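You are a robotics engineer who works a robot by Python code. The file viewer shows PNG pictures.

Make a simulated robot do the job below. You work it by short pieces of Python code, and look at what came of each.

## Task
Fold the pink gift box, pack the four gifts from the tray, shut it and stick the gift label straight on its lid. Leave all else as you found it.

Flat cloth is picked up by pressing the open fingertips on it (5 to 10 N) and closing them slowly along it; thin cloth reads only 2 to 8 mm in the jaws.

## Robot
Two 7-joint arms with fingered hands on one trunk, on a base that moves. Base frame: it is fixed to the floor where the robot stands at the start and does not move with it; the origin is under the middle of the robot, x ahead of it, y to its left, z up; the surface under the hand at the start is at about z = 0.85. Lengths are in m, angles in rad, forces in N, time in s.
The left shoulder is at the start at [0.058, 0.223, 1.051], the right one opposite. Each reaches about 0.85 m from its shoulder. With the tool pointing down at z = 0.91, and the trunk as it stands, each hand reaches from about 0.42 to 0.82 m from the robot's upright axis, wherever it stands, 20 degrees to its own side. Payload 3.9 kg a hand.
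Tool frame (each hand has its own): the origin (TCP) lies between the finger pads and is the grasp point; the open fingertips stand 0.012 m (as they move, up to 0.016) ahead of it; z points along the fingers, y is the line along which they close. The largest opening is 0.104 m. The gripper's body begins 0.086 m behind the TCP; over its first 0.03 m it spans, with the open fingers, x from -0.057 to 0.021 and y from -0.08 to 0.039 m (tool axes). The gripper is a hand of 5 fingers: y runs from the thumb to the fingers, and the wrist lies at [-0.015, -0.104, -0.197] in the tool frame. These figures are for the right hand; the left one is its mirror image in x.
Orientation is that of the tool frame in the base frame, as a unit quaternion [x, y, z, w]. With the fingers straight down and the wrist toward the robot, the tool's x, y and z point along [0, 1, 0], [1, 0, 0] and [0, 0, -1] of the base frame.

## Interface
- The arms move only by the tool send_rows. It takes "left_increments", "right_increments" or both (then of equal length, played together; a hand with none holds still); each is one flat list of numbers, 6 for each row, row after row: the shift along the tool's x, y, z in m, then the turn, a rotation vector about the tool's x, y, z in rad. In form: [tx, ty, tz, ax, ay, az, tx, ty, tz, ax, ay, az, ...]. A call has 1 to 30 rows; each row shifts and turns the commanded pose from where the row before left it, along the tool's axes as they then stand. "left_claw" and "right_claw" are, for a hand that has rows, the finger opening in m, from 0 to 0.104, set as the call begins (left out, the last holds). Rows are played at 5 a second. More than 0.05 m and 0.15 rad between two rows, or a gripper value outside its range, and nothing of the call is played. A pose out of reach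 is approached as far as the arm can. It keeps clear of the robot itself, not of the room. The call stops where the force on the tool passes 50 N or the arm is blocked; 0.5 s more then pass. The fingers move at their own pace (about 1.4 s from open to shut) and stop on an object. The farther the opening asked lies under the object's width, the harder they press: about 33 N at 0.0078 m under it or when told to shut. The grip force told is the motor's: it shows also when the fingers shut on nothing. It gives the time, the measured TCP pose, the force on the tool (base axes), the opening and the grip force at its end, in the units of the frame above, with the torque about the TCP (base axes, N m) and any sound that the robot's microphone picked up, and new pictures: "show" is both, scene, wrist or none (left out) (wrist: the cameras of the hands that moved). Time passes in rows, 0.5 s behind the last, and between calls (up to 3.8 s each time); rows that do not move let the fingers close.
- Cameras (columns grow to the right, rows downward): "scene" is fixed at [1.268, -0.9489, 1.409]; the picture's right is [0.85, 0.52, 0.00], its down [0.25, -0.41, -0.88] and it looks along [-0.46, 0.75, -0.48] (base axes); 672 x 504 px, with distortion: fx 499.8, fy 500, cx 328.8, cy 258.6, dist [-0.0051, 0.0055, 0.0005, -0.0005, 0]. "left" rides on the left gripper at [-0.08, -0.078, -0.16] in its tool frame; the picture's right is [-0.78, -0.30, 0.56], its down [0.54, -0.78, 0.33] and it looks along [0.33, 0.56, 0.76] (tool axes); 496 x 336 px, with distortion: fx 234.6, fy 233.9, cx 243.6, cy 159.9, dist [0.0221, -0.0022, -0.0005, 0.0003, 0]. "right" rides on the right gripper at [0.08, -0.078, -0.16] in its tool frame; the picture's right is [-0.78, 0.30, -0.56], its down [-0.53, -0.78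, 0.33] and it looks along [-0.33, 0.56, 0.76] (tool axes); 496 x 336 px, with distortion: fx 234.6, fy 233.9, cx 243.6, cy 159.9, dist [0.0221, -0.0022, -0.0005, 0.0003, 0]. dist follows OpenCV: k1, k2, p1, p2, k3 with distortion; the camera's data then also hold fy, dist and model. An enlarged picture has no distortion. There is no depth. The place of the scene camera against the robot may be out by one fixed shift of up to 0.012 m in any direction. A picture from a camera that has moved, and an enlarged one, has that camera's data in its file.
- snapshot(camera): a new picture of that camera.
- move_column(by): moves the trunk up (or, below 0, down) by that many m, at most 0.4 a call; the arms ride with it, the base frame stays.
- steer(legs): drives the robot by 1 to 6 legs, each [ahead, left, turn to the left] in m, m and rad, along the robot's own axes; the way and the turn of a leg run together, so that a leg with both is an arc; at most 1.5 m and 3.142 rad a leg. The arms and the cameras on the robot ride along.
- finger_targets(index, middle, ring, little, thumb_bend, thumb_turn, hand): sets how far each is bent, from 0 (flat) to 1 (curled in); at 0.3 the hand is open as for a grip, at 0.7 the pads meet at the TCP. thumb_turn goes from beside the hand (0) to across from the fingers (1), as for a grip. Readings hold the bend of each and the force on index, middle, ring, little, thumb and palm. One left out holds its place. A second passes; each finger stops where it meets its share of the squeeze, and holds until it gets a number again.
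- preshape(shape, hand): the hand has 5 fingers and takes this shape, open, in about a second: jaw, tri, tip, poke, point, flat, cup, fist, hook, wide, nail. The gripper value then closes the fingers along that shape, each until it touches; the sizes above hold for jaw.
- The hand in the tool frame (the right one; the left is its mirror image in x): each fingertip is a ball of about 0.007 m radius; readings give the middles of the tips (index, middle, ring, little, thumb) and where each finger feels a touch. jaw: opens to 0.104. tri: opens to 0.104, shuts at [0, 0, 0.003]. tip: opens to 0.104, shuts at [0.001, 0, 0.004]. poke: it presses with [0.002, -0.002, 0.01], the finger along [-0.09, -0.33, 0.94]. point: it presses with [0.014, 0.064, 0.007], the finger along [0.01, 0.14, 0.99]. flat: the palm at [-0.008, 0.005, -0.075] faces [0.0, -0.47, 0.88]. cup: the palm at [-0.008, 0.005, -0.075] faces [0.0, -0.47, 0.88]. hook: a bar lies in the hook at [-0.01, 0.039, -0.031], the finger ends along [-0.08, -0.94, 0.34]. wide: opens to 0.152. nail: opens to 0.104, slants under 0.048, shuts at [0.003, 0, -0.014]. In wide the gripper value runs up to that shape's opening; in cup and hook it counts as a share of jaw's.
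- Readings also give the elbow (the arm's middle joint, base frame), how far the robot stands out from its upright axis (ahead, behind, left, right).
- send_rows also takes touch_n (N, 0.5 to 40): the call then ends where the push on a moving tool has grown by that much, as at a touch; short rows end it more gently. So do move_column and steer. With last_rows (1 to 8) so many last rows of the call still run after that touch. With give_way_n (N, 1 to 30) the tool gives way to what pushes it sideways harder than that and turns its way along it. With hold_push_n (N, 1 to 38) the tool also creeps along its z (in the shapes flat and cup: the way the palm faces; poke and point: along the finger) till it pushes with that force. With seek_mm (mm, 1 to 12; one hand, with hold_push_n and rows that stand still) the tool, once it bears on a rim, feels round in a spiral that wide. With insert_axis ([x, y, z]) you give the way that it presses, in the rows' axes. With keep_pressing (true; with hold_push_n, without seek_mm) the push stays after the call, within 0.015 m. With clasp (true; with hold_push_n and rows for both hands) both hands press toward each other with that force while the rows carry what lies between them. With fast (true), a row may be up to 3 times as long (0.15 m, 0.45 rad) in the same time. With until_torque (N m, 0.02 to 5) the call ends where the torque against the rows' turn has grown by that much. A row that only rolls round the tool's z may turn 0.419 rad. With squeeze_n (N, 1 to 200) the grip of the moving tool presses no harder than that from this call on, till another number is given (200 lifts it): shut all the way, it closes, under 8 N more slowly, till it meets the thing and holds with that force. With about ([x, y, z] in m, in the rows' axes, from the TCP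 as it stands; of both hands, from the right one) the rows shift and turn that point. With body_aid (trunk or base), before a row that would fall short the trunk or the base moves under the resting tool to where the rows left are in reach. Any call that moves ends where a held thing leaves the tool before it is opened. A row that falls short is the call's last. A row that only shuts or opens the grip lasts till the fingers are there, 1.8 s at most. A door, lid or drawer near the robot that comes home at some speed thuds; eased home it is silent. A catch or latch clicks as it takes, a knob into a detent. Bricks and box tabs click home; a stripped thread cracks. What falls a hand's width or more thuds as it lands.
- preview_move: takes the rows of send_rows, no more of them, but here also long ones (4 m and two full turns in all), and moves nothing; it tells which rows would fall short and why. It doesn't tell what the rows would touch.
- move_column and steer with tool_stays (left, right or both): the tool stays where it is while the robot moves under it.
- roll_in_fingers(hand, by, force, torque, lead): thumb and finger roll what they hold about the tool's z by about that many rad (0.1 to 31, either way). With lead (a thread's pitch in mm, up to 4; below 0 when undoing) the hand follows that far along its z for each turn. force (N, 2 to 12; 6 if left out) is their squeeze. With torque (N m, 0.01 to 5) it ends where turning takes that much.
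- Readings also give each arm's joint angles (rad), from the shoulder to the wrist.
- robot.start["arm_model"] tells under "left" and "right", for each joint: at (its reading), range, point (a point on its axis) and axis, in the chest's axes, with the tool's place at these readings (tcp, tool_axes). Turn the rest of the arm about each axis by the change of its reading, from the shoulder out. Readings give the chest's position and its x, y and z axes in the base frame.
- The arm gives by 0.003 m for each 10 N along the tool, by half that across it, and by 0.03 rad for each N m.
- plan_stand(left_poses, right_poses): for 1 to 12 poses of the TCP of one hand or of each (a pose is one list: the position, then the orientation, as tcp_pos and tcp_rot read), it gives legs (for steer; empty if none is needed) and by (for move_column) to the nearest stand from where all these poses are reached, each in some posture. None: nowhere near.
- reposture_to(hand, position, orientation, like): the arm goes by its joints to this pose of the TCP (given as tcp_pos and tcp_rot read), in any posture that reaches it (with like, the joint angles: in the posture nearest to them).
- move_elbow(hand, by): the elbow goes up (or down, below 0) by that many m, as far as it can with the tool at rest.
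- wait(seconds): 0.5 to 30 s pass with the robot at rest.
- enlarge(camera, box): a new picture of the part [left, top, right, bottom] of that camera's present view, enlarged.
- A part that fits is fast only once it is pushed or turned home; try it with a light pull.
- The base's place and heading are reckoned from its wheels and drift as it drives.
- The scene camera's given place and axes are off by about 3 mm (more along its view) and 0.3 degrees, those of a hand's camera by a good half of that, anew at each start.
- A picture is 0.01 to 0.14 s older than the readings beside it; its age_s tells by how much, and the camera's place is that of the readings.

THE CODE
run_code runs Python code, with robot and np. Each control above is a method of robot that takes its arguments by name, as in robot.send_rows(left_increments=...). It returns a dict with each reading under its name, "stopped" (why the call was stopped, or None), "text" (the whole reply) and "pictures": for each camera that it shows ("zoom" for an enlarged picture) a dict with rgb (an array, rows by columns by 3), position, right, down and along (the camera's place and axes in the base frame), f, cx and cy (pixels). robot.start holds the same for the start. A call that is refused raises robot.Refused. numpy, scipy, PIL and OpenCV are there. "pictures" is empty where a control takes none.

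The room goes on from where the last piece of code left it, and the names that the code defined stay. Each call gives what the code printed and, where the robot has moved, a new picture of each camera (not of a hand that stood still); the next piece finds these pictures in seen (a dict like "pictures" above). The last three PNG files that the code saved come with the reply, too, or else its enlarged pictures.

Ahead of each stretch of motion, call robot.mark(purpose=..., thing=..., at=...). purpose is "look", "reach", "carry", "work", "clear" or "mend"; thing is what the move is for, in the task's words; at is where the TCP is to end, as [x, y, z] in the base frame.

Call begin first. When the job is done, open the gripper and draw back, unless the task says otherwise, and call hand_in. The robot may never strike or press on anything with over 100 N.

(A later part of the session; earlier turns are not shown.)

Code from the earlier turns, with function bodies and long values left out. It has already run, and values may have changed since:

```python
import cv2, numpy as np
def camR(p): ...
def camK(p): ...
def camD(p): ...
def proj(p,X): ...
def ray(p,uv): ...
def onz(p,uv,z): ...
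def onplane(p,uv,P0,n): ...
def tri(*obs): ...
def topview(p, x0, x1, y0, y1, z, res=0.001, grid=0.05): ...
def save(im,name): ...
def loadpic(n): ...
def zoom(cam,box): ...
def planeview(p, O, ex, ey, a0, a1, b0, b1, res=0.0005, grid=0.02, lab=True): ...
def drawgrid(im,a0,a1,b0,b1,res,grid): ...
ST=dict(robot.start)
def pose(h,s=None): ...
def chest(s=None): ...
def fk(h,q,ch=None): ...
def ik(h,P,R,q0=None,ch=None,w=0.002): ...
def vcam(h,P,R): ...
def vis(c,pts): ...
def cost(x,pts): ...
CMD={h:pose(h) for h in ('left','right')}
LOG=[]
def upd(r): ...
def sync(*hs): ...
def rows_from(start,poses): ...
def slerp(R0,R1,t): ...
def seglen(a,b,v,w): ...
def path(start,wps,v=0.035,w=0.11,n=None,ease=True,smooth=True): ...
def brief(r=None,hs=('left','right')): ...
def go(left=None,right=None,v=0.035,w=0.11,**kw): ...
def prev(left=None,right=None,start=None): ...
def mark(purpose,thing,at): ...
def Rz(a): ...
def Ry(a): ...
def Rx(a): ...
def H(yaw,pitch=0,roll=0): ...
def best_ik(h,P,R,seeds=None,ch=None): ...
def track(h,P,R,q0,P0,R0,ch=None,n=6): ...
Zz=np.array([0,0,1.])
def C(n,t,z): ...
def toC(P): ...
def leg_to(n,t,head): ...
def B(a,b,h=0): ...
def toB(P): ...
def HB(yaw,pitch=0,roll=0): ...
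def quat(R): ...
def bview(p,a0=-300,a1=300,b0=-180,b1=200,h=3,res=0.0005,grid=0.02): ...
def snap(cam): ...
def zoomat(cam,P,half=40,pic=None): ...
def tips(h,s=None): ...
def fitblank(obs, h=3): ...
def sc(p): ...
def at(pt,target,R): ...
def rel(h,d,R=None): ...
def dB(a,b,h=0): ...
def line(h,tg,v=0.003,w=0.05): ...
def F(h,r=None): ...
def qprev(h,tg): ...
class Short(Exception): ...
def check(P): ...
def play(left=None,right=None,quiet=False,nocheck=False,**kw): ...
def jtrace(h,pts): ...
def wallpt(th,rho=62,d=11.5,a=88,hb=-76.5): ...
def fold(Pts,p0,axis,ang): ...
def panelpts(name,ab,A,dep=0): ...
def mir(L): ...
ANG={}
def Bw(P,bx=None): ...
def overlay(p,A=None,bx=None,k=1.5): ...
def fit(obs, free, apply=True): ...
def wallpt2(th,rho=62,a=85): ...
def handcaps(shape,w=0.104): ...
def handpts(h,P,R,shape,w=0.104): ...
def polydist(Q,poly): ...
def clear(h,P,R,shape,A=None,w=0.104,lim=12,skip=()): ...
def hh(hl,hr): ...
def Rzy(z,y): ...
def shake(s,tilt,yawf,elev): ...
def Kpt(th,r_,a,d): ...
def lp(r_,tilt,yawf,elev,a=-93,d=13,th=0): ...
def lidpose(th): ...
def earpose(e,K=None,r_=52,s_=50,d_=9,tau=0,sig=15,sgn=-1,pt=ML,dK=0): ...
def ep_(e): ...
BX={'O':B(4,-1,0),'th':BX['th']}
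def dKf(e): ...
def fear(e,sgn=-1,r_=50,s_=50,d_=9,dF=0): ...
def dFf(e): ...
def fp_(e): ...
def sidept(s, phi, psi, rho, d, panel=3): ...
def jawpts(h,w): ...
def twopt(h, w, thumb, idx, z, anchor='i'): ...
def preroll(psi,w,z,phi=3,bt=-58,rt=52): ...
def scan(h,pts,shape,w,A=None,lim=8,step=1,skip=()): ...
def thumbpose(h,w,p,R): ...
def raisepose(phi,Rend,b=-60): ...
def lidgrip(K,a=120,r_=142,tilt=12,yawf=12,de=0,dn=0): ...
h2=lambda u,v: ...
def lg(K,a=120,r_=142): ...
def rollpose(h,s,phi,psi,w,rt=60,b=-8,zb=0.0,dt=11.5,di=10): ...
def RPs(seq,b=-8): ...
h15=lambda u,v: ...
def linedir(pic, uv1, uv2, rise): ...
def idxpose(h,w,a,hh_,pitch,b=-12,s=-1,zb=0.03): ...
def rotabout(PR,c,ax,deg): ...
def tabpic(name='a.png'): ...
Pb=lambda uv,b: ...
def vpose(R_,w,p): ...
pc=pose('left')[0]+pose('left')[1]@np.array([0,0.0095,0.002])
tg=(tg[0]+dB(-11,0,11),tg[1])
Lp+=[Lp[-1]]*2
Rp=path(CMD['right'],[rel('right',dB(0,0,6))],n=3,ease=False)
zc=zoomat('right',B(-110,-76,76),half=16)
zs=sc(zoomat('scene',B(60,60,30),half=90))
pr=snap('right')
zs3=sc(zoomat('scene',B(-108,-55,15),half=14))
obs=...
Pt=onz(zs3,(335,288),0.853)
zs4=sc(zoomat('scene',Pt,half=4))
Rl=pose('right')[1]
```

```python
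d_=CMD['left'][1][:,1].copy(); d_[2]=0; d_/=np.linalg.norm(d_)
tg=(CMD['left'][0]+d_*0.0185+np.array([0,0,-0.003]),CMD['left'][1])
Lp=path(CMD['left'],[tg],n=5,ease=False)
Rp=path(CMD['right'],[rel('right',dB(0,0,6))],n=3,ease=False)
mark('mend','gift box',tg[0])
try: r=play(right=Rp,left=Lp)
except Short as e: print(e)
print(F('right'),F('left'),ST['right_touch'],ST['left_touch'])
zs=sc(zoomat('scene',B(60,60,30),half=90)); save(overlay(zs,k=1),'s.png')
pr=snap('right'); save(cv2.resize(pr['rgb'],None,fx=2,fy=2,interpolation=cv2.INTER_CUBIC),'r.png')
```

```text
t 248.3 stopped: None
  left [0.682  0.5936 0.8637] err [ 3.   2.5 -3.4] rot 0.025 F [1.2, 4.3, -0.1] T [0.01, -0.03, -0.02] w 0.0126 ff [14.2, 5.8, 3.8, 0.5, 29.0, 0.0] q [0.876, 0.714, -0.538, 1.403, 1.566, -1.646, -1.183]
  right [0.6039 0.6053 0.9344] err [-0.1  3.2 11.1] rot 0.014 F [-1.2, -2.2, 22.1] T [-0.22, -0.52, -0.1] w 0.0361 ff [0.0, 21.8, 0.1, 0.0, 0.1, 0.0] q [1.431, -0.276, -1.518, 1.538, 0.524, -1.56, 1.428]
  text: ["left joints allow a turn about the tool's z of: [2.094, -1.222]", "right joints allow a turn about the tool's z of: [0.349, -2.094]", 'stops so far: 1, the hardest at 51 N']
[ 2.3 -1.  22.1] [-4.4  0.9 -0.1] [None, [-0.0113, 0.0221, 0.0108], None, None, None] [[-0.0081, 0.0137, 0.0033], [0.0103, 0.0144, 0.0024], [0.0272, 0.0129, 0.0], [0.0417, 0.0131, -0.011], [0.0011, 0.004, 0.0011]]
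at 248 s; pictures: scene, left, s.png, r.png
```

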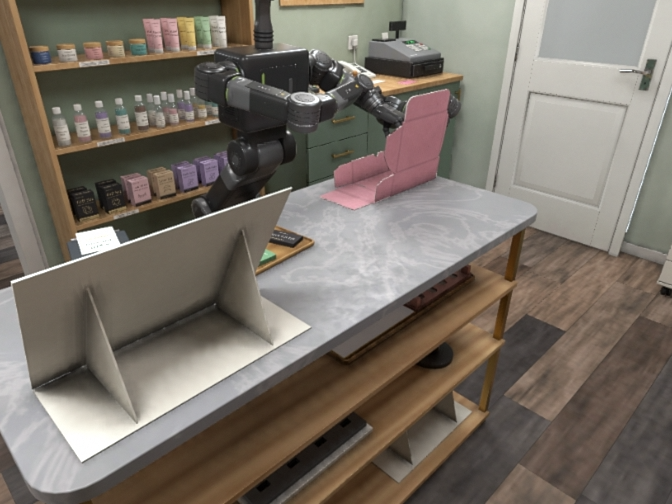

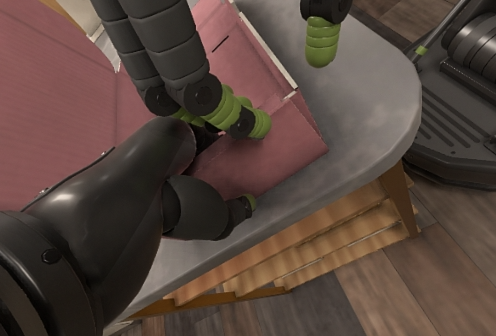

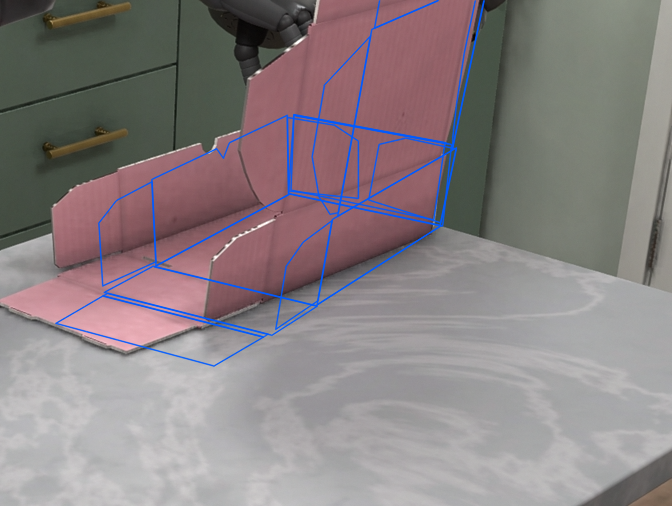

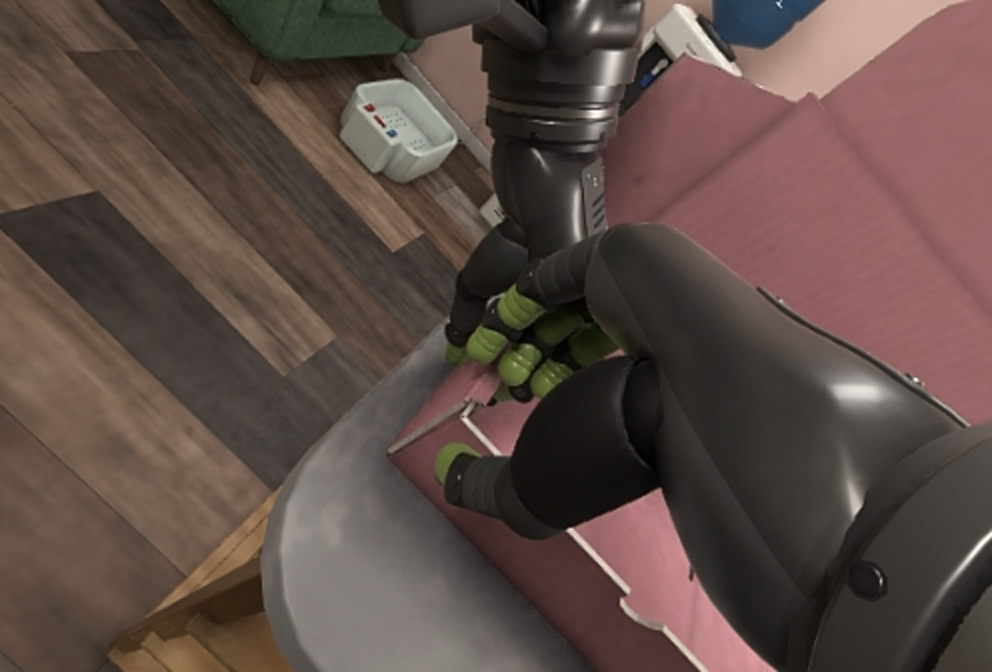

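```python
obs=[(zs,(1,302),'R3',(270.5,-72)),(zs,(128,351),'R3',(270.5,72)),(zs,(54,206),'eFR',(188,-133),1.5),(zs,(207,318),'eKR',(188,80),1.5),(pr,h2(465,418),'F',(-116,-151),1.5),(pr,h2(388,453),'L1',(-119,-78),3),(pr,h2(628,594),'F',(-11,-151),1.5),(zs,(274,219),'K',(116,150),1.5),(zs,(118,169),'F',(116,-151),1.5)]
A,bx=fit(obs,['K','F','eFR','eKR','pose'])
print(BX,toC(BX['O']))
print([np.round(toB(p),1) for p in tips('right')]); print([np.round(toB(p),1) for p in tips('left')])
Rt=HB(12,42); P,R=CMD['right']
g=thumbpose('right',0.036,(-103,-96,62),Rt)
W=[(P+dB(0,0,14),R),thumbpose('right',0.036,(-106,-108,76),slerp(R,Rt,0.5)),g]
Rp=path(CMD['right'],W,v=0.016,w=0.11)
scan('right',Rp,'jaw',0.036,lim=6); print(hh((*pose('left'),'jaw',0.012),(g[0]+dB(0,12,0),g[1],'jaw',0.036)),check({'right':Rp+[(g[0]+dB(0,25,0),g[1])]}))
```

```text
fit {'K': 86.3, 'F': 83.8, 'eFR': -5.6, 'eKR': 1.4} [  9.4 -17.3  -9.5] res [3.  2.4 2.2 3.2 0.6 3.3 1.2 1.9 0.6]
{'O': array([0.657 , 0.4726, 0.85  ]), 'th': np.float64(-13.807842470401438)} [0.5188 0.6212 0.85  ]
[array([-130. ,  -60.3,   84.9]), array([-113.9,  -57.1,   85.5]), array([-98.3, -50.9,  89.5]), array([-83.6, -47.4, 101.3]), array([-108.1, -106.1,   76. ])]
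[array([-105.6,  -12.6,   10.7]), array([-104.7,    4.7,   11.6]), array([-105.1,   22.7,   15.1]), array([-104.7,   37.8,   27.3]), array([-123.8,   -3.6,   12.3])]
0 [-113.  -82.   79.] [ 1.49 -0.26 -1.57  1.53  0.6  -1.51  1.48  0.07] eFL/m2:0 eFL/i2:2 L1/i2:-1 L1/m2:1 L2/m2:-6 L2/i2:0 L3/m2:-8
1 [-113.  -83.   88.] [ 1.53 -0.26 -1.6   1.55  0.61 -1.51  1.52  0.07] L1/i2:6 L2/m2:0 L2/i2:5 L3/m2:1
2 [-112.  -85.   91.] [ 1.52 -0.27 -1.63  1.6   0.5  -1.56  1.59  0.07] L2/m2:6
3 [-112.  -87.   92.] [ 1.48 -0.28 -1.65  1.64  0.36 -1.62  1.63  0.08] 
4 [-111.  -88.   92.] [ 1.39 -0.28 -1.66  1.65  0.18 -1.68  1.61  0.08] 
5 [-110.  -86.   89.] [ 1.23 -0.28 -1.62  1.66 -0.07 -1.71  1.52  0.08] 
6 [-107.  -82.   85.] [ 1.05 -0.27 -1.57  1.65 -0.34 -1.68  1.4   0.07] F/t2:4
7 [-106.  -81.   83.] [ 0.95 -0.27 -1.52  1.64 -0.48 -1.64  1.33  0.07] F/t2:2
(13, 'palm', 'm2') None
at 248 s; pictures: scene
```

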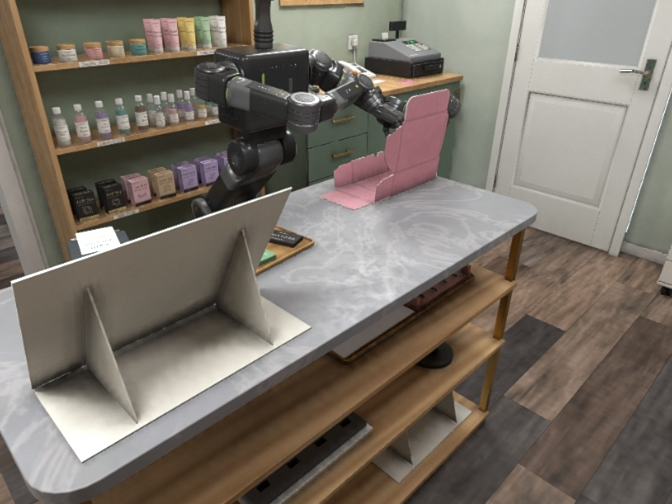

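```python
g=thumbpose('right',0.036,(-105,-96,62),Rt)
W=[(P+dB(0,0,14),R),thumbpose('right',0.036,(-106,-108,76),slerp(R,Rt,0.5)),g]
Rp=path(CMD['right'],W,v=0.016,w=0.11); n0=len(Rp)
Rp+=[(g[0]+dB(0,d,0),g[1]) for d in (4,8,12,15,15)]
PL,RL=CMD['left']
Lp=[(PL+dB(-2*min(1,i/3),0,-12*min(1,i/3)),RL) for i in range(1,n0+1)]+[(PL+dB(-2,-d,-12),RL) for d in (0,2,4,6,6)]
mark('work','front wall of the gift box',Rp[-1][0])
try: r=play(right=Rp,left=Lp)
except Short as e: print(e)
print(F('right'),F('left'),ST['right_touch'],ST['left_touch'])
print([np.round(toB(p),1) for p in tips('right')]); print([np.round(toB(p),1) for p in tips('left')])
zc=zoomat('right',B(-112,-76,76),half=16); save(planeview(zc,B(0,-76,0),dB(1000,0),Zz,-0.130,-0.100,0.060,0.090,res=0.00005,grid=0.005),'a.png')
za=zoomat('left',B(-112,-78,70),half=45); save(za['rgb'],'l.png')
```

```text
t 251.5 stopped: None
  left [0.6812 0.5951 0.8641] err [7.5 0.6 9. ] rot 0.018 F [7.6, 2.3, 21.6] T [-0.27, 0.16, -0.06] w 0.0139 ff [31.1, 7.4, 4.3, 1.3, 33.1, 0.1] q [0.871, 0.733, -0.545, 1.417, 1.595, -1.623, -1.192]
  right [0.6163 0.5958 0.932 ] err [-2.9  2.4 -1.3] rot 0.018 F [-3.8, 1.1, 0.3] T [0.03, 0.1, -0.03] w 0.0354 ff [0.1, 0.0, 0.0, 0.1, 3.3, 0.1] q [1.152, -0.276, -1.634, 1.609, -0.262, -1.677, 1.504]
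  text: ["left joints allow a turn about the tool's z of: [2.094, -1.222]", "right joints allow a turn about the tool's z of: [0.175, -1.745]", 'stops so far: 1, the hardest at 51 N']
[-0.2 -4.   0.3] [-4.   6.8 21.6] [None, None, None, None, [-0.0016, -0.0218, 0.0069]] [[-0.007, 0.0155, 0.0066], [0.0102, 0.0133, 0.0015], [0.0274, 0.0145, 0.0002], [0.0428, 0.0133, -0.011], [0.0009, 0.0052, 0.0011]]
[array([-120.3,  -48.1,   95.3]), array([-103.5,  -45.1,   95.2]), array([-87.4, -44.2,  98.5]), array([-71.1, -47.8, 108.1]), array([-106. ,  -87.1,   61.9])]
[array([-106.6,  -11.1,   11.6]), array([-105.9,    5. ,   12.1]), array([-105. ,   21.8,   15.9]), array([-104.7,   37.2,   27.8]), array([-122.8,   -5.4,   14.4])]
at 251 s; pictures: scene, right, a.png, l.png
```

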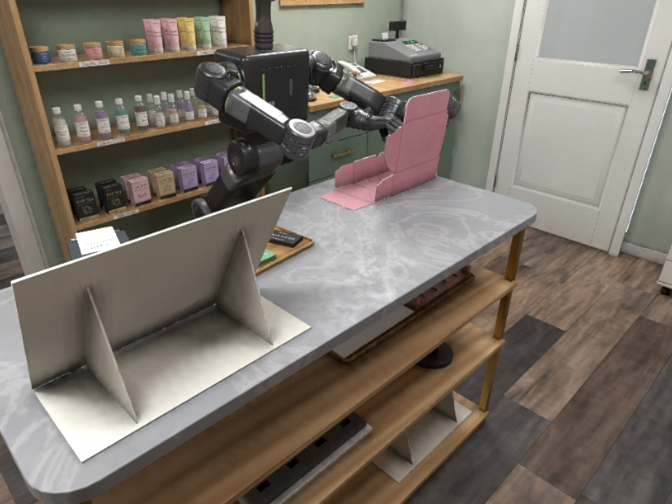

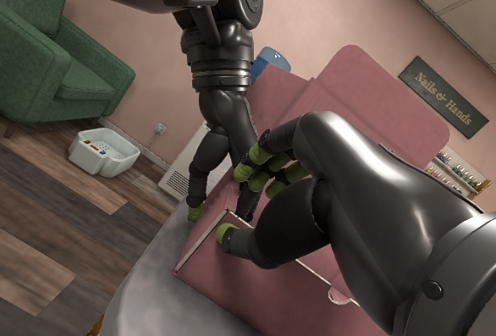

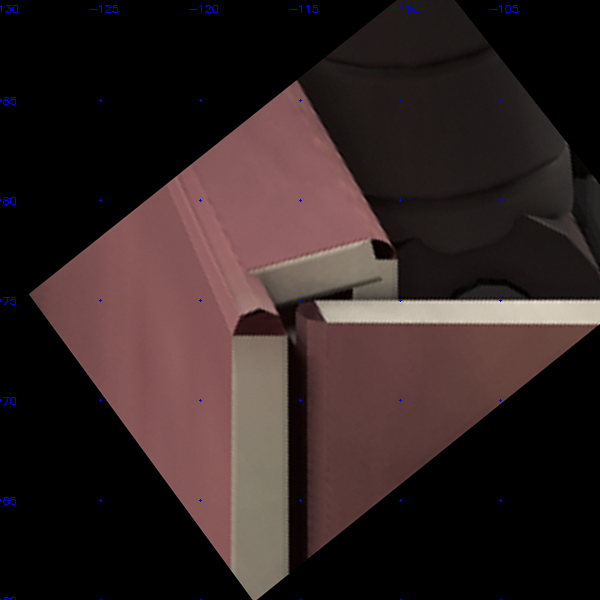

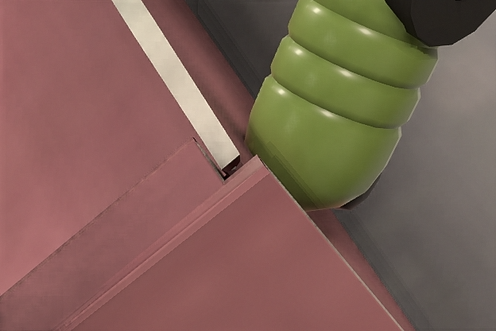

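```python
ANG.update(F=90,L2=76,L3=104)
zk=sc(zoomat('scene',B(-116,78,40),half=20)); save(overlay(zk,k=1),'a.png')
zk2=sc(zoomat('scene',B(150,78,40),half=28)); save(overlay(zk2,k=1),'b.png')
```

```text
at 251 s; pictures: a.png, b.png
```

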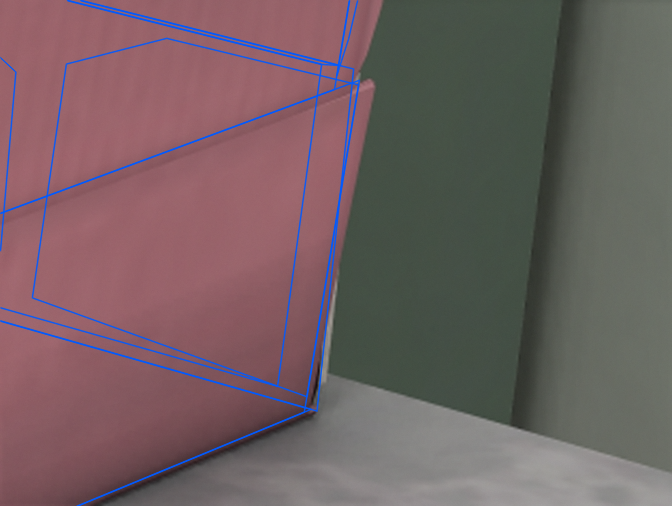

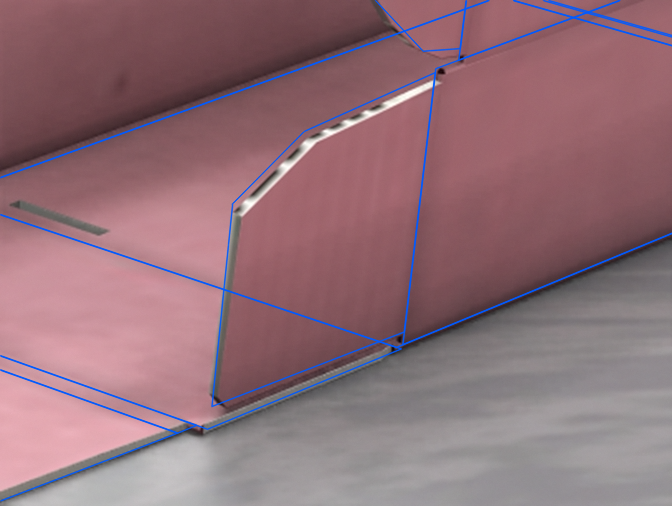

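```python
P,R=CMD['right']; Pm,Rm=pose('right')
it=np.array(ST['right_fingertips'][0]); i0=toB(P+R@it); im_=toB(Pm+Rm@it); print(i0,im_)
R2=HB(10,33)
def ip(a,b,h_,s): return at(it,B(a,b,h_),slerp(R,R2,s))
a1=i0[0]+(-111-im_[0]); b1=i0[1]+1.5
Rp=[ip(i0[0]+4,i0[1]-0.5,i0[2],0.3),ip(a1,i0[1],i0[2]-2,0.7),ip(a1,b1,90,1),ip(a1,b1,84,1),ip(a1,b1,77,1),ip(a1,b1,70,1),ip(a1,b1,70,1)]
print([toB(p+r_@np.array(ST['right_fingertips'][4])).round(0) for p,r_ in Rp], hh((*pose('left'),'jaw',0.012),(*Rp[3],'jaw',0.036)))
Lp=path(CMD['left'],[rel('left',dB(0,4,9))],n=3,ease=False)
mark('work','top of the left wall of the gift box',Rp[-1][0])
try: r=play(right=Rp,left=Lp)
except Short as e: print(e)
print(F('right'),F('left'),ST['right_touch'],ST['left_touch'])
print([np.round(toB(p),1) for p in tips('right')]); print([np.round(toB(p),1) for p in tips('left')])
def section(name='a.png'):
    zc=zoomat('right',B(-112,-76,76),half=16); save(planeview(zc,B(0,-76,0),dB(1000,0),Zz,-0.130,-0.100,0.060,0.090,res=0.00005,grid=0.005),name)
section()
zk=sc(zoomat('scene',B(-116,78,40),half=20)); save(overlay(zk,k=1),'b.png')
```

```text
[-118.4978  -44.9135   96.9454] [-120.3066  -48.126    95.2672]
[array([-101.,  -86.,   65.]), array([-96., -87.,  66.]), array([-96., -87.,  63.]), array([-96., -87.,  57.]), array([-96., -87.,  50.]), array([-96., -87.,  43.]), array([-96., -87.,  43.])] (10, 'palm', 'm2')
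t 253.4 stopped: None
  left [0.6811 0.5947 0.8646] err [3.5 1.2 0.5] rot 0.018 F [5.6, 0.9, 6.1] T [-0.07, 0.08, -0.04] w 0.0138 ff [23.3, 7.4, 3.8, 0.8, 29.0, 0.1] q [0.881, 0.728, -0.553, 1.408, 1.587, -1.634, -1.185]
  right [0.6113 0.5891 0.9194] err [-5.1  4.1  9.4] rot 0.019 F [-6.1, 0.1, 18.5] T [-0.01, -0.63, -0.03] w 0.0374 ff [17.7, 0.0, 0.1, 0.0, 0.1, 0.0] q [1.115, -0.278, -1.566, 1.604, -0.183, -1.702, 1.457]
  text: ["left joints allow a turn about the tool's z of: [2.094, -1.571]", "right joints allow a turn about the tool's z of: [0.175, -2.793]", 'stops so far: 1, the hardest at 51 N']
[ 1.4 -5.9 18.5] [-2.2  5.2  6.1] [[0.0022, 0.0304, 0.0108], None, None, None, None] [[-0.0057, 0.0155, 0.0049], [0.0098, 0.0141, 0.0032], [0.0276, 0.0137, 0.0], [0.0431, 0.0142, -0.0115], [0.001, 0.0068, -0.0005]]
[array([-113.3,  -46.2,   81.9]), array([-95. , -47.2,  79.8]), array([-79. , -46.5,  83.3]), array([-63.1, -49.5,  93.6]), array([-98.7, -90.7,  53.4])]
[array([-106.4,  -11.3,   11.7]), array([-105.4,    4.9,   12.2]), array([-104.5,   21.8,   15.9]), array([-104.1,   37.3,   27.6]), array([-122.4,   -5.4,   14.9])]
at 253 s; pictures: scene, right, a.png, b.png
```

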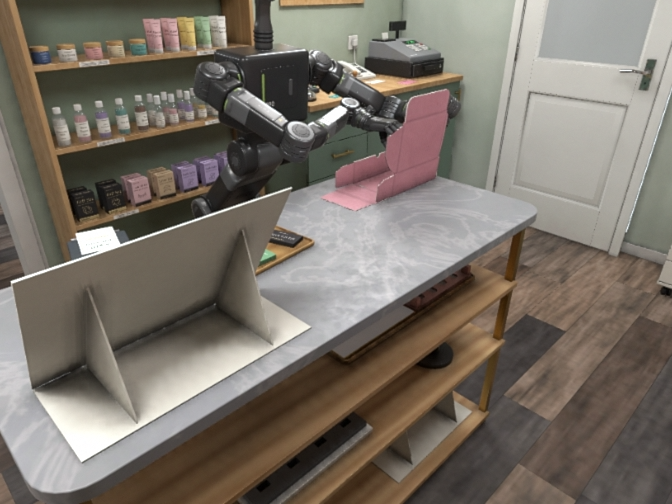

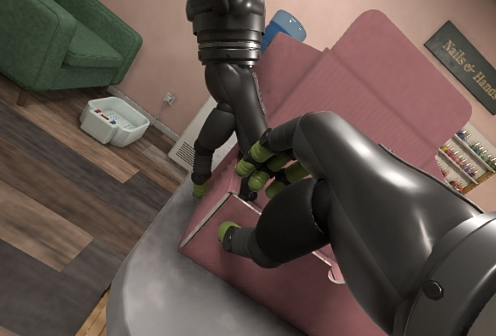

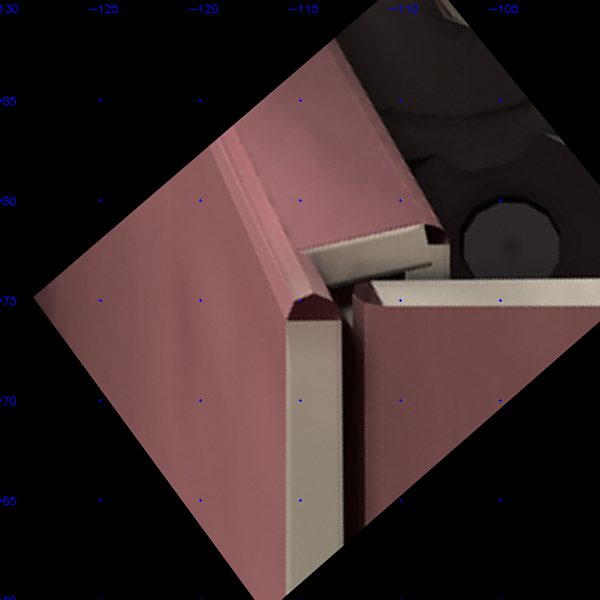

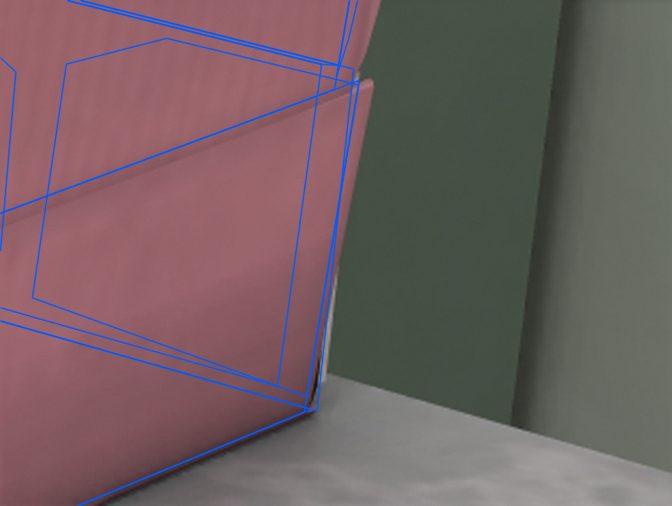

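```python
for l in LOG:
    t=l.get('text','')
    hit=[x for x in t.split('\n') if any(w in x.lower() for w in ('click','sound','heard','thud'))]
    if hit: print(l.get('t'),hit)
print(len(LOG))
```

```text
108
at 253 s; pictures: none, as the robot has not moved
```

```python
Rp=path(CMD['right'],[rel('right',dB(1.5,-3,-7))],n=4,ease=False); Rp+=[Rp[-1]]*2
Lp=path(CMD['left'],[rel('left',dB(0,2,1))],n=3,ease=False)
try: r=play(right=Rp,left=Lp,left_claw=0.0,squeeze_n=8)
except Short as e: print(e)
print(F('right'),F('left'),ST['right_touch'],ST['left_touch'])
print([np.round(toB(p),1) for p in tips('right')]); print([np.round(toB(p),1) for p in tips('left')])
section()
zk=sc(zoomat('scene',B(-116,78,40),half=20)); save(overlay(zk,k=1),'b.png')
```

```text
t 255.2 stopped: None
  left [0.6809 0.5944 0.8639] err [ 1.4  1.4 -1.2] rot 0.019 F [0.7, -0.6, 5.1] T [-0.05, 0.05, 0.0] w 0.012 ff [10.4, 1.1, 0.7, 0.4, 5.2, 0.0] q [0.883, 0.728, -0.553, 1.408, 1.587, -1.635, -1.183]
  right [0.6107 0.5879 0.9176] err [-2.4  3.7 14.6] rot 0.036 F [3.4, -0.1, 26.6] T [0.03, -0.85, 0.02] w 0.0382 ff [26.0, 0.1, 0.0, 0.1, 0.1, 0.1] q [1.108, -0.276, -1.576, 1.604, -0.204, -1.702, 1.468]
  text: ["left joints allow a turn about the tool's z of: [2.094, -1.745]", "right joints allow a turn about the tool's z of: [0.175, -2.793]", 'heard: click, click', 'stops so far: 1, the hardest at 51 N']
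[-0.7  3.3 26.6] [0.4 0.8 5.1] [[0.0036, 0.0316, 0.0115], None, None, None, None] [[-0.0077, 0.0177, 0.0082], [0.0114, 0.0133, 0.0028], [0.0281, 0.0131, -0.0001], [0.0417, 0.0124, -0.012], [0.0013, 0.0051, 0.0008]]
[array([-111.4,  -45.6,   82.2]), array([-93.5, -47.6,  78.3]), array([-77.4, -47.1,  81.7]), array([-61.4, -50.3,  91.8]), array([-97.7, -90.8,  51.3])]
[array([-103.5,  -12.2,   10.8]), array([-103.3,    4.7,   10.8]), array([-104.2,   21.6,   15.2]), array([-103.7,   37.1,   27. ]), array([-125. ,   -5. ,   12.9])]
at 255 s; pictures: scene, a.png, b.png
```

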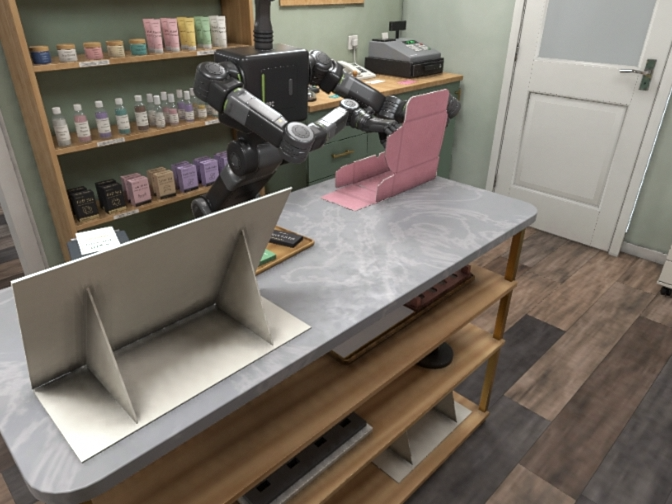

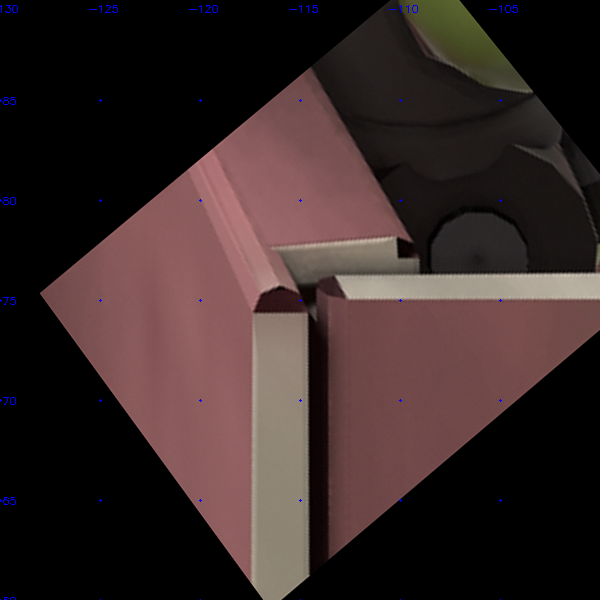

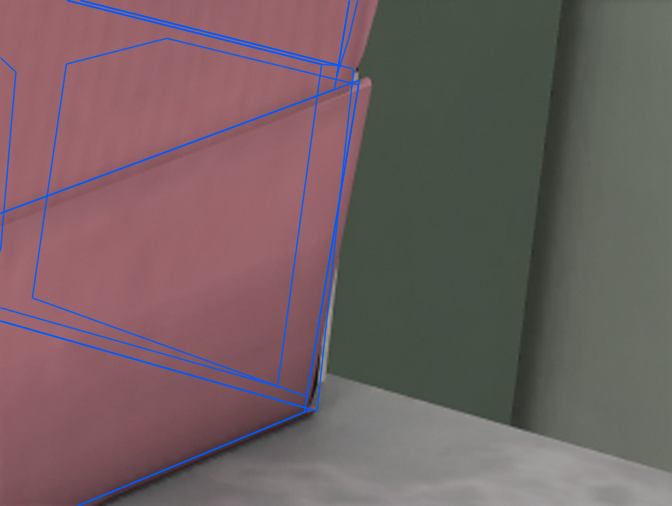

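```python
ANG.update(F=88.5,K=84.5,L1=90,L2=87,L3=93,eFR=-5,eKR=0,lid=0)
BX0=dict(BX); BXT={'O':C(0.54,0.50,0.85),'th':-13.8}
IR=np.array([0.006,0.032,0.005])
def earpt(e,front,s_=54,r_=48,d_=8.8):
    Wd=np.radians(ANG['F' if front else 'K']); sg=-1 if front else 1
    u=np.array([0,sg*np.cos(Wd),np.sin(Wd)]); nr=np.array([0,-sg*np.sin(Wd),np.cos(Wd)]); ao=np.array([1.,0,0])
    e_=np.radians(e); d=ao*np.cos(e_)+nr*np.sin(e_); o=-nr*np.cos(e_)+ao*np.sin(e_)
    return np.array([116,sg*76.5,1.5])+r_*u+s_*d+d_*o
def rear(e,**k):
    roll=np.interp(e,[0,60,120,170],[38,30,16,10]); pit=np.interp(e,[0,60,120,170],[0,5,14,18]); yw=np.interp(e,[0,90,170],[-8,-12,-18])
    return at(IR,B(*earpt(e,False,**k)),HB(yw,pit,roll))
def front(e,**k):
    return at(IR,B(*earpt(e,True,**k)),HB(np.interp(e,[0,70,140,170],[10,16,20,20]),np.interp(e,[0,90,170],[8,4,3]),np.interp(e,[0,170],[8,0])))
BX.update(BXT)
try:
    R_=HB(0,0,30); print('z',R_[:,2]@dB(1000,0),R_[:,2]@dB(0,1000))
    es=[-8,15,40,65,90,115,140,155,167]
    q=None
    pts=[rear(e) for e in es]; J=jtrace('right',path(CMD['right'],[pts[0]],n=8)+pts)[8:]
    for e,p,j in zip(es,pts,J): print('K',e,toB(p[0]).round(0),j.round(2),clear('right',*p,'jaw',{'eKR':e},0.05,lim=6))
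    pts2=[front(e,r_=55) for e in es]; J=jtrace('right',path(CMD['right'],[pts[0]],n=8)+pts+pts2)[17:]
    for e,p,j in zip(es,pts2,J): print('F',e,toB(p[0]).round(0),j.round(2),clear('right',*p,'jaw',{'eFR':e,'eKR':90},0.05,lim=6))
finally: BX.update(BX0)
```

```text
z -0.49999999999999994 1.0183847499490478e-17
K -8 [172.  64.  48.] [ 0.95  0.83 -0.91  1.69  1.02 -0.85  1.08  0.  ] eKR/m2:-4 eKR/i2:-1 eKR/i1:0 eKR/m1:1 eKR/r2:3
K 15 [173.  43.  50.] [ 0.92  0.88 -0.9   1.8   0.93 -0.88  1.17  0.  ] eKR/i2:-1 eKR/m2:2 eKR/i1:5
K 40 [165.  20.  51.] [ 0.89  0.89 -0.9   1.93  0.78 -0.96  1.29  0.01] eKR/i2:-1
K 65 [148.   3.  52.] [ 0.88  0.86 -0.92  2.03  0.62 -1.09  1.38  0.01] eKR/i2:-1
K 90 [125.  -5.  51.] [ 0.92  0.76 -1.    2.09  0.44 -1.27  1.45  0.01] eKR/i2:-1 eKR/i1:6
K 115 [101.  -4.  50.] [ 0.98  0.64 -1.11  2.08  0.29 -1.45  1.5   0.01] eKR/i2:-1 eKR/i1:3
K 140 [78.  7. 48.] [ 1.06  0.53 -1.21  2.01  0.22 -1.55  1.55  0.01] eKR/i2:-1 eKR/i1:2
K 155 [68. 18. 46.] [ 1.12  0.48 -1.28  1.94  0.21 -1.58  1.59  0.01] eKR/i2:-1 eKR/i1:1
K 167 [62. 28. 45.] [ 1.18  0.44 -1.35  1.89  0.22 -1.59  1.63  0.01] eKR/i2:-1 eKR/i1:0
F -8 [ 180. -125.   56.] [ 1.18  1.18 -1.33  2.45  0.65 -1.13  1.26  0.15] eFR/m2:-8 eFR/i2:-4 eFR/i1:-2 eFR/m1:3
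F 15 [ 183. -103.   57.] [ 1.21  1.15 -1.32  2.36  0.72 -1.1   1.17  0.06] eFR/i2:-4 eFR/i1:-2 eFR/m2:-1 eFR/m1:4
F 40 [177. -80.  58.] [ 1.25  1.09 -1.33  2.27  0.79 -1.1   1.09  0.02] eFR/i2:-3 eFR/i1:-1 eFR/m2:5
F 65 [162. -62.  59.] [ 1.29  1.   -1.34  2.19  0.83 -1.12  1.03  0.01] eFR/i2:-2 eFR/i1:0
F 90 [140. -53.  60.] [ 1.32  0.91 -1.35  2.14  0.84 -1.17  1.01  0.  ] eFR/i2:-1 eFR/i1:2
F 115 [117. -54.  61.] [ 1.34  0.84 -1.37  2.13  0.83 -1.22  1.03  0.01] F/t2:2 eFR/i2:-1 eFR/t2:2 eFR/i1:3
F 140 [ 97. -65.  61.] [ 1.36  0.78 -1.39  2.15  0.8  -1.27  1.07  0.01] F/t2:5 eFR/i2:-1 eFR/i1:4
F 155 [ 87. -75.  60.] [ 1.38  0.75 -1.42  2.18  0.79 -1.31  1.12  0.01] eFR/i2:-1 eFR/i1:5
F 167 [ 82. -85.  60.] [ 1.4   0.73 -1.45  2.21  0.77 -1.34  1.16  0.01] eFR/i2:-1 eFR/i1:5
at 255 s; pictures: none, as the robot has not moved
```

```python
BXT={'O':C(0.565,0.50,0.85),'th':-13.8}; dO=BXT['O']-BX0['O']
PL,RL=CMD['left']; L0=(PL+dB(0,0,6),RL)
Lp=[CMD['left']]*2+[L0]+path(L0,[(L0[0]+dO,RL)],n=10)
P,R=CMD['right']; w1=(P+dB(0,-3,40),R)
BX.update(BXT); hv=rear(-8); hv=(hv[0]+dB(38,6,18),hv[1])
Wp=[w1,(B(-60,-115,135),slerp(R,hv[1],0.35)),(B(150,-40,135),slerp(R,hv[1],0.8)),(B(222,30,90),hv[1]),hv]
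Rp=path(CMD['right'],Wp,v=0.036,w=0.12)
J=jtrace('right',Rp)
for i,p in enumerate(Rp):
    l_=Lp[min(i,len(Lp)-1)]; BX['O']=BX0['O']+(l_[0]-L0[0])*[1,1,0]
    print(i,J[i].round(2),clear('right',*p,'jaw',None,0.05,lim=15),hh((*l_,'jaw',0.012),(*p,'jaw',0.05))[0])
BX.update(BX0)
print(check({'left':Lp,'right':Rp}))
```

```text
0 [ 1.07 -0.27 -1.52  1.61 -0.21 -1.69  1.4   0.07] F/t2:6 eFL/i2:3 L1/i2:3 L2/i2:-5 L2/m2:11 L2/i1:11 L3/i2:-5 L3/m2:10 L3/i1:13 8
1 [ 1.13 -0.28 -1.49  1.64 -0.16 -1.74  1.38  0.08] F/t2:8 10
2 [ 1.17 -0.23 -1.46  1.74 -0.08 -1.78  1.43  0.07]  18
3 [ 1.29 -0.11 -1.49  1.89  0.1  -1.81  1.57  0.06]  40
4 [ 1.55  0.04 -1.63  2.04  0.36 -1.75  1.87  0.04]  69
5 [ 1.69  0.19 -1.71  2.16  0.47 -1.64  2.02  0.02]  96
6 [ 1.72  0.33 -1.73  2.23  0.49 -1.54  2.04  0.02]  114
7 [ 1.7   0.49 -1.71  2.27  0.5  -1.44  2.01  0.03]  132
8 [ 1.66  0.64 -1.67  2.29  0.53 -1.32  1.95  0.03]  151
9 [ 1.63  0.79 -1.62  2.28  0.58 -1.2   1.87  0.03]  171
10 [ 1.61  0.91 -1.59  2.24  0.66 -1.06  1.78  0.02]  190
11 [ 1.59  1.01 -1.56  2.19  0.77 -0.94  1.68  0.01]  208
12 [ 1.58  1.08 -1.55  2.11  0.9  -0.84  1.56  0.  ]  232
13 [ 1.56  1.12 -1.54  1.99  1.05 -0.73  1.4   0.01]  262
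14 [ 1.51  1.11 -1.54  1.84  1.22 -0.64  1.22  0.01]  286
15 [ 1.47  1.06 -1.52  1.71  1.34 -0.6   1.09  0.01]  289
16 [ 1.43  0.97 -1.51  1.58  1.36 -0.58  1.04  0.  ]  280
17 [ 1.42  0.93 -1.5   1.53  1.37 -0.57  1.01  0.  ]  277
None
at 255 s; pictures: scene
```

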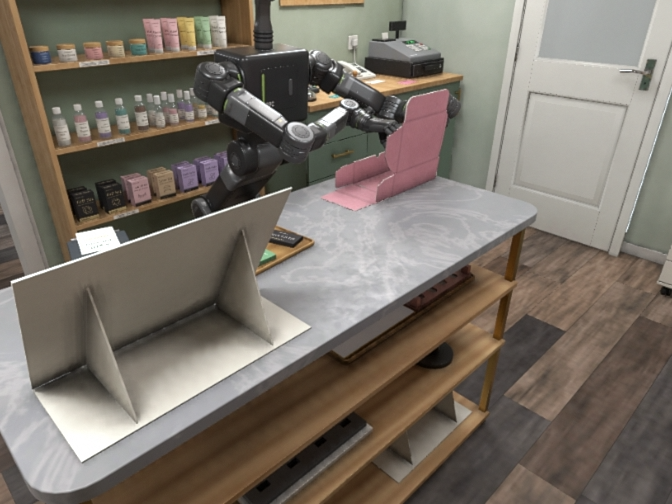

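```python
Le=Lp[-1]
Lp2=Lp+[Le]+[(Le[0]+dB(0,0,-d),RL) for d in (6,13,20,23)]
mark('carry','gift box',Le[0])
try: r=play(left=Lp2,right=Rp,left_claw=0.0,right_claw=0.05,squeeze_n=200)
except Short as e: print(e)
BX.update(BXT)
print(F('left'),[np.round(toB(p),1) for p in tips('left')])
zs=sc(zoomat('scene',B(60,30,50),half=100)); save(overlay(zs,k=1),'s.png')
pr=snap('right'); save(overlay(pr),'r.png'); pl=snap('left'); save(overlay(pl),'l.png')
```

```text
t 260.0 stopped: None
  left [0.6986 0.4629 0.8621] err [ 4.5 -1.3 14. ] rot 0.022 F [1.2, 5.1, 34.7] T [-0.54, 0.31, 0.0] w 0.0124 ff [37.6, 6.4, 3.1, 0.2, 34.1, 0.0] q [1.009, 0.445, -0.661, 1.25, 1.454, -1.543, -1.094]
  right [0.6874 0.128  0.9145] err [-2.7  4.5 -1.5] rot 0.015 F [0.0, 0.3, -0.1] T [0.0, 0.0, 0.0] w 0.0494 ff [0.0, 0.1, 0.0, 0.0, 0.1, 0.0] q [1.091, 0.86, -1.002, 1.548, 1.211, -0.82, 0.934]
  text: ["left joints allow a turn about the tool's z of: [1.745, -2.443]", "right joints allow a turn about the tool's z of: [2.094, -1.745]", 'stops so far: 1, the hardest at 51 N']
[-5.2 -0.1 34.7] [array([-103.3,   -9.4,   10.6]), array([-103.3,    8. ,   10.7]), array([-104.8,   24.5,   13.3]), array([-104.9,   38.9,   26.3]), array([-121.5,   -3.5,   10. ])]
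at 260 s; pictures: scene, right, left, s.png, r.png, l.png
```

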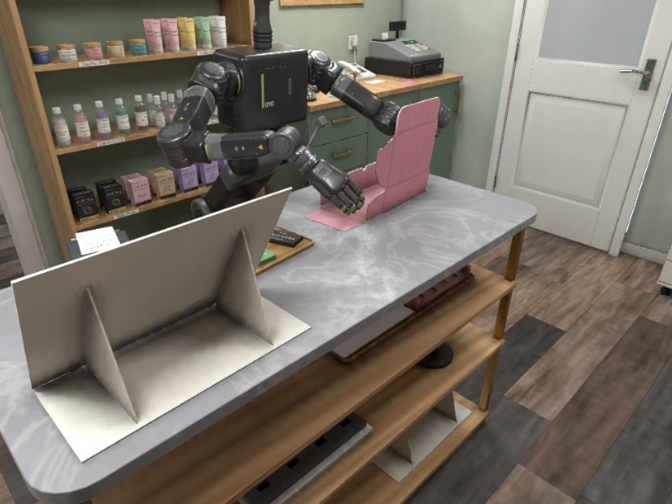

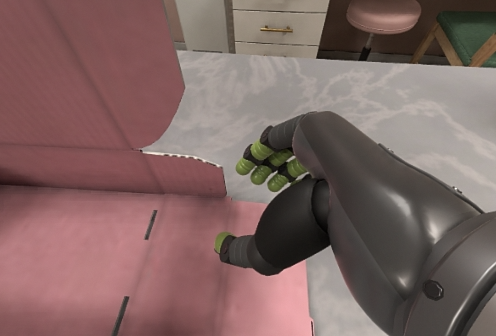

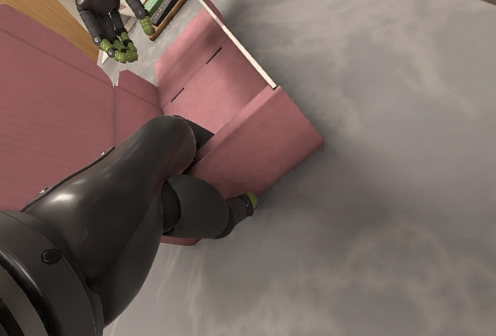

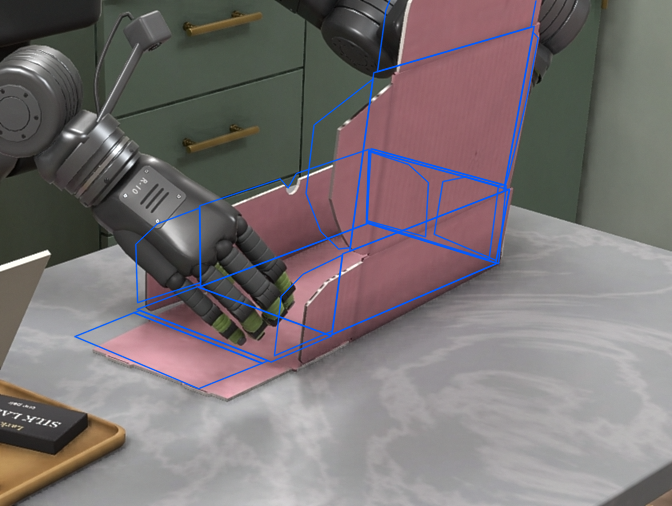

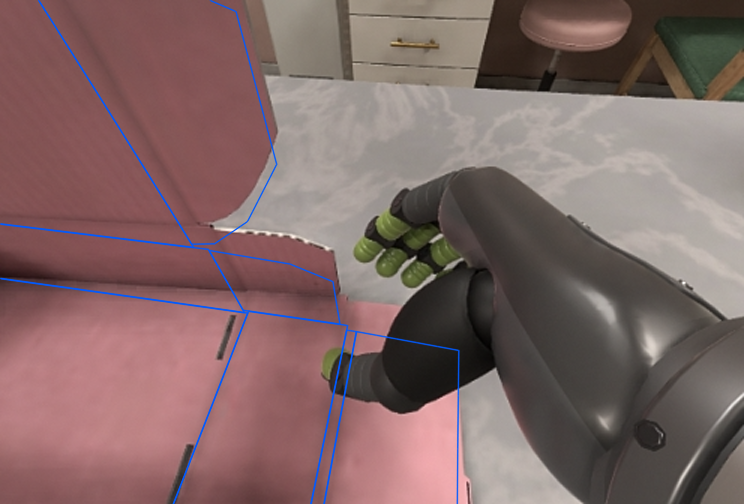

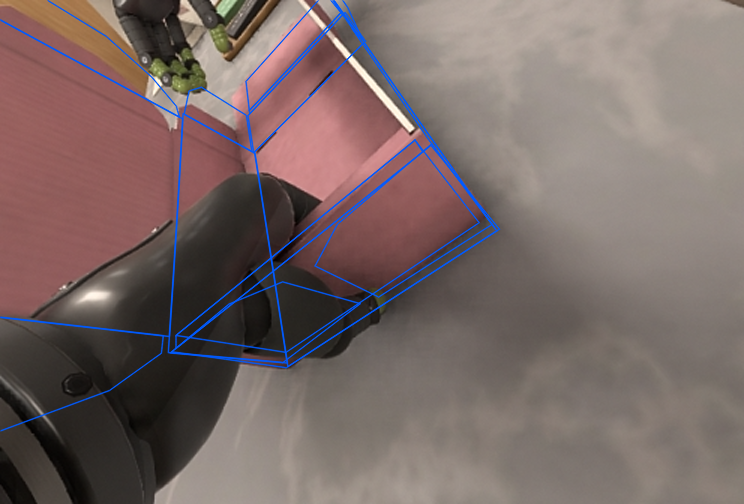

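```python
obs=[(pr,h15(226,337),'base',(112.7,40.7)),(pr,h15(333,251),'eKR',(188,133),1.5),(pr,h15(340,293),'eKR',(188,82),0),(pr,h15(213,226),'K',(116,150),1.5),(pr,h15(277,132),'dR',(172,216),0),(pr,h15(347,297),'R1',(193,78)),
(zs,(94,350),'R3',(270.5,-72)),(zs,(226,399),'R3',(270.5,72)),(zs,(512,188),'K',(-116,150),3),(zs,(302,362),'eKR',(188,80),1.5),(zs,(338,128),'dR',(172,216),1.5),(pl,h15(486,216),'L1',(-119,-78),3),(pl,h15(414,131),'F',(-116,-151),1.5)]
A,bx=fit(obs,['K','F','eKR','lid','dR','pose'])
print(BX,toC(BX['O']))
save(overlay(pr),'r.png')
es=[-8,10,30,50,70,90,110,130,148,160,167]
pts=[rear(e,d_=(12 if e<0 else 8.8)) for e in es]
Rp=path(CMD['right'],[(pts[0][0]+dB(22,6,8),pts[0][1]),pts[0]],v=0.016,w=0.11)+pts[1:]
scan('right',Rp,'jaw',0.05,A=lambda i:{'eKR':([0]*(len(Rp)-10)+es[1:])[i]},lim=6)
print(check({'right':Rp}))
```

```text
fit {'K': 87.9, 'F': 90.1, 'eKR': -0.7, 'lid': 39.2, 'dR': -45.7} [3.8 9.9 4. ] res [ 3.5  2.2  2.3  1.5 22.1  2.8  2.9  0.5  1.5  2.7 30.7  2.9  0.5]
{'O': array([0.6803, 0.3377, 0.85  ]), 'th': np.float64(-9.797689416460374)} [0.5749 0.4963 0.85  ]
0 [207.  53.  65.] [ 1.1   0.83 -1.    1.49  1.24 -0.8   0.87  0.  ] 
1 [200.  67.  60.] [ 1.12  0.78 -1.    1.4   1.29 -0.8   0.78  0.  ] 
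2 [190.  70.  56.] [ 1.12  0.75 -1.01  1.37  1.3  -0.8   0.74  0.  ] 
3 [177.  67.  51.] [ 1.11  0.74 -1.02  1.4   1.26 -0.79  0.8   0.  ] 
4 [171.  65.  49.] [ 1.1   0.74 -1.02  1.42  1.24 -0.79  0.82  0.  ] 
5 [174.  45.  49.] [ 1.08  0.79 -1.02  1.53  1.16 -0.79  0.91  0.  ] eKR/i2:-1 eKR/m2:0 eKR/i1:5
6 [170.  26.  50.] [ 1.05  0.83 -1.02  1.65  1.02 -0.82  1.04  0.01] eKR/i2:-1 eKR/m2:5
7 [159.  10.  50.] [ 1.02  0.84 -1.02  1.76  0.88 -0.88  1.16  0.01] eKR/i2:-1
8 [144.  -2.  49.] [ 1.01  0.82 -1.03  1.85  0.72 -0.98  1.26  0.  ] eKR/i2:-1
9 [125.  -9.  48.] [ 1.02  0.76 -1.06  1.92  0.55 -1.1   1.34  0.  ] eKR/i2:-1 eKR/i1:6
10 [105.  -8.  47.] [ 1.04  0.67 -1.12  1.93  0.41 -1.24  1.4   0.  ] F/t0:2 eFR/t0:5 eKR/i2:-1 eKR/i1:4
11 [87. -1. 46.] [ 1.07  0.58 -1.17  1.9   0.31 -1.34  1.44  0.  ] F/t0:6 eKR/i2:-1 eKR/i1:2
12 [73. 10. 45.] [ 1.11  0.51 -1.22  1.84  0.26 -1.4   1.47  0.  ] eKR/i2:-1 eKR/i1:0
13 [65. 19. 45.] [ 1.14  0.46 -1.25  1.79  0.24 -1.42  1.48  0.  ] eKR/i2:-1 eKR/i1:0 lid/palm:1 lid/i0:3 lid/i1:4
14 [62. 25. 44.] [ 1.16  0.44 -1.28  1.76  0.23 -1.43  1.5   0.  ] eKR/i1:-1 eKR/i2:-1 lid/palm:-4 lid/i0:-2 lid/i1:-1 lid/m0:4 lid/m1:5
None
at 260 s; pictures: scene, r.png
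```

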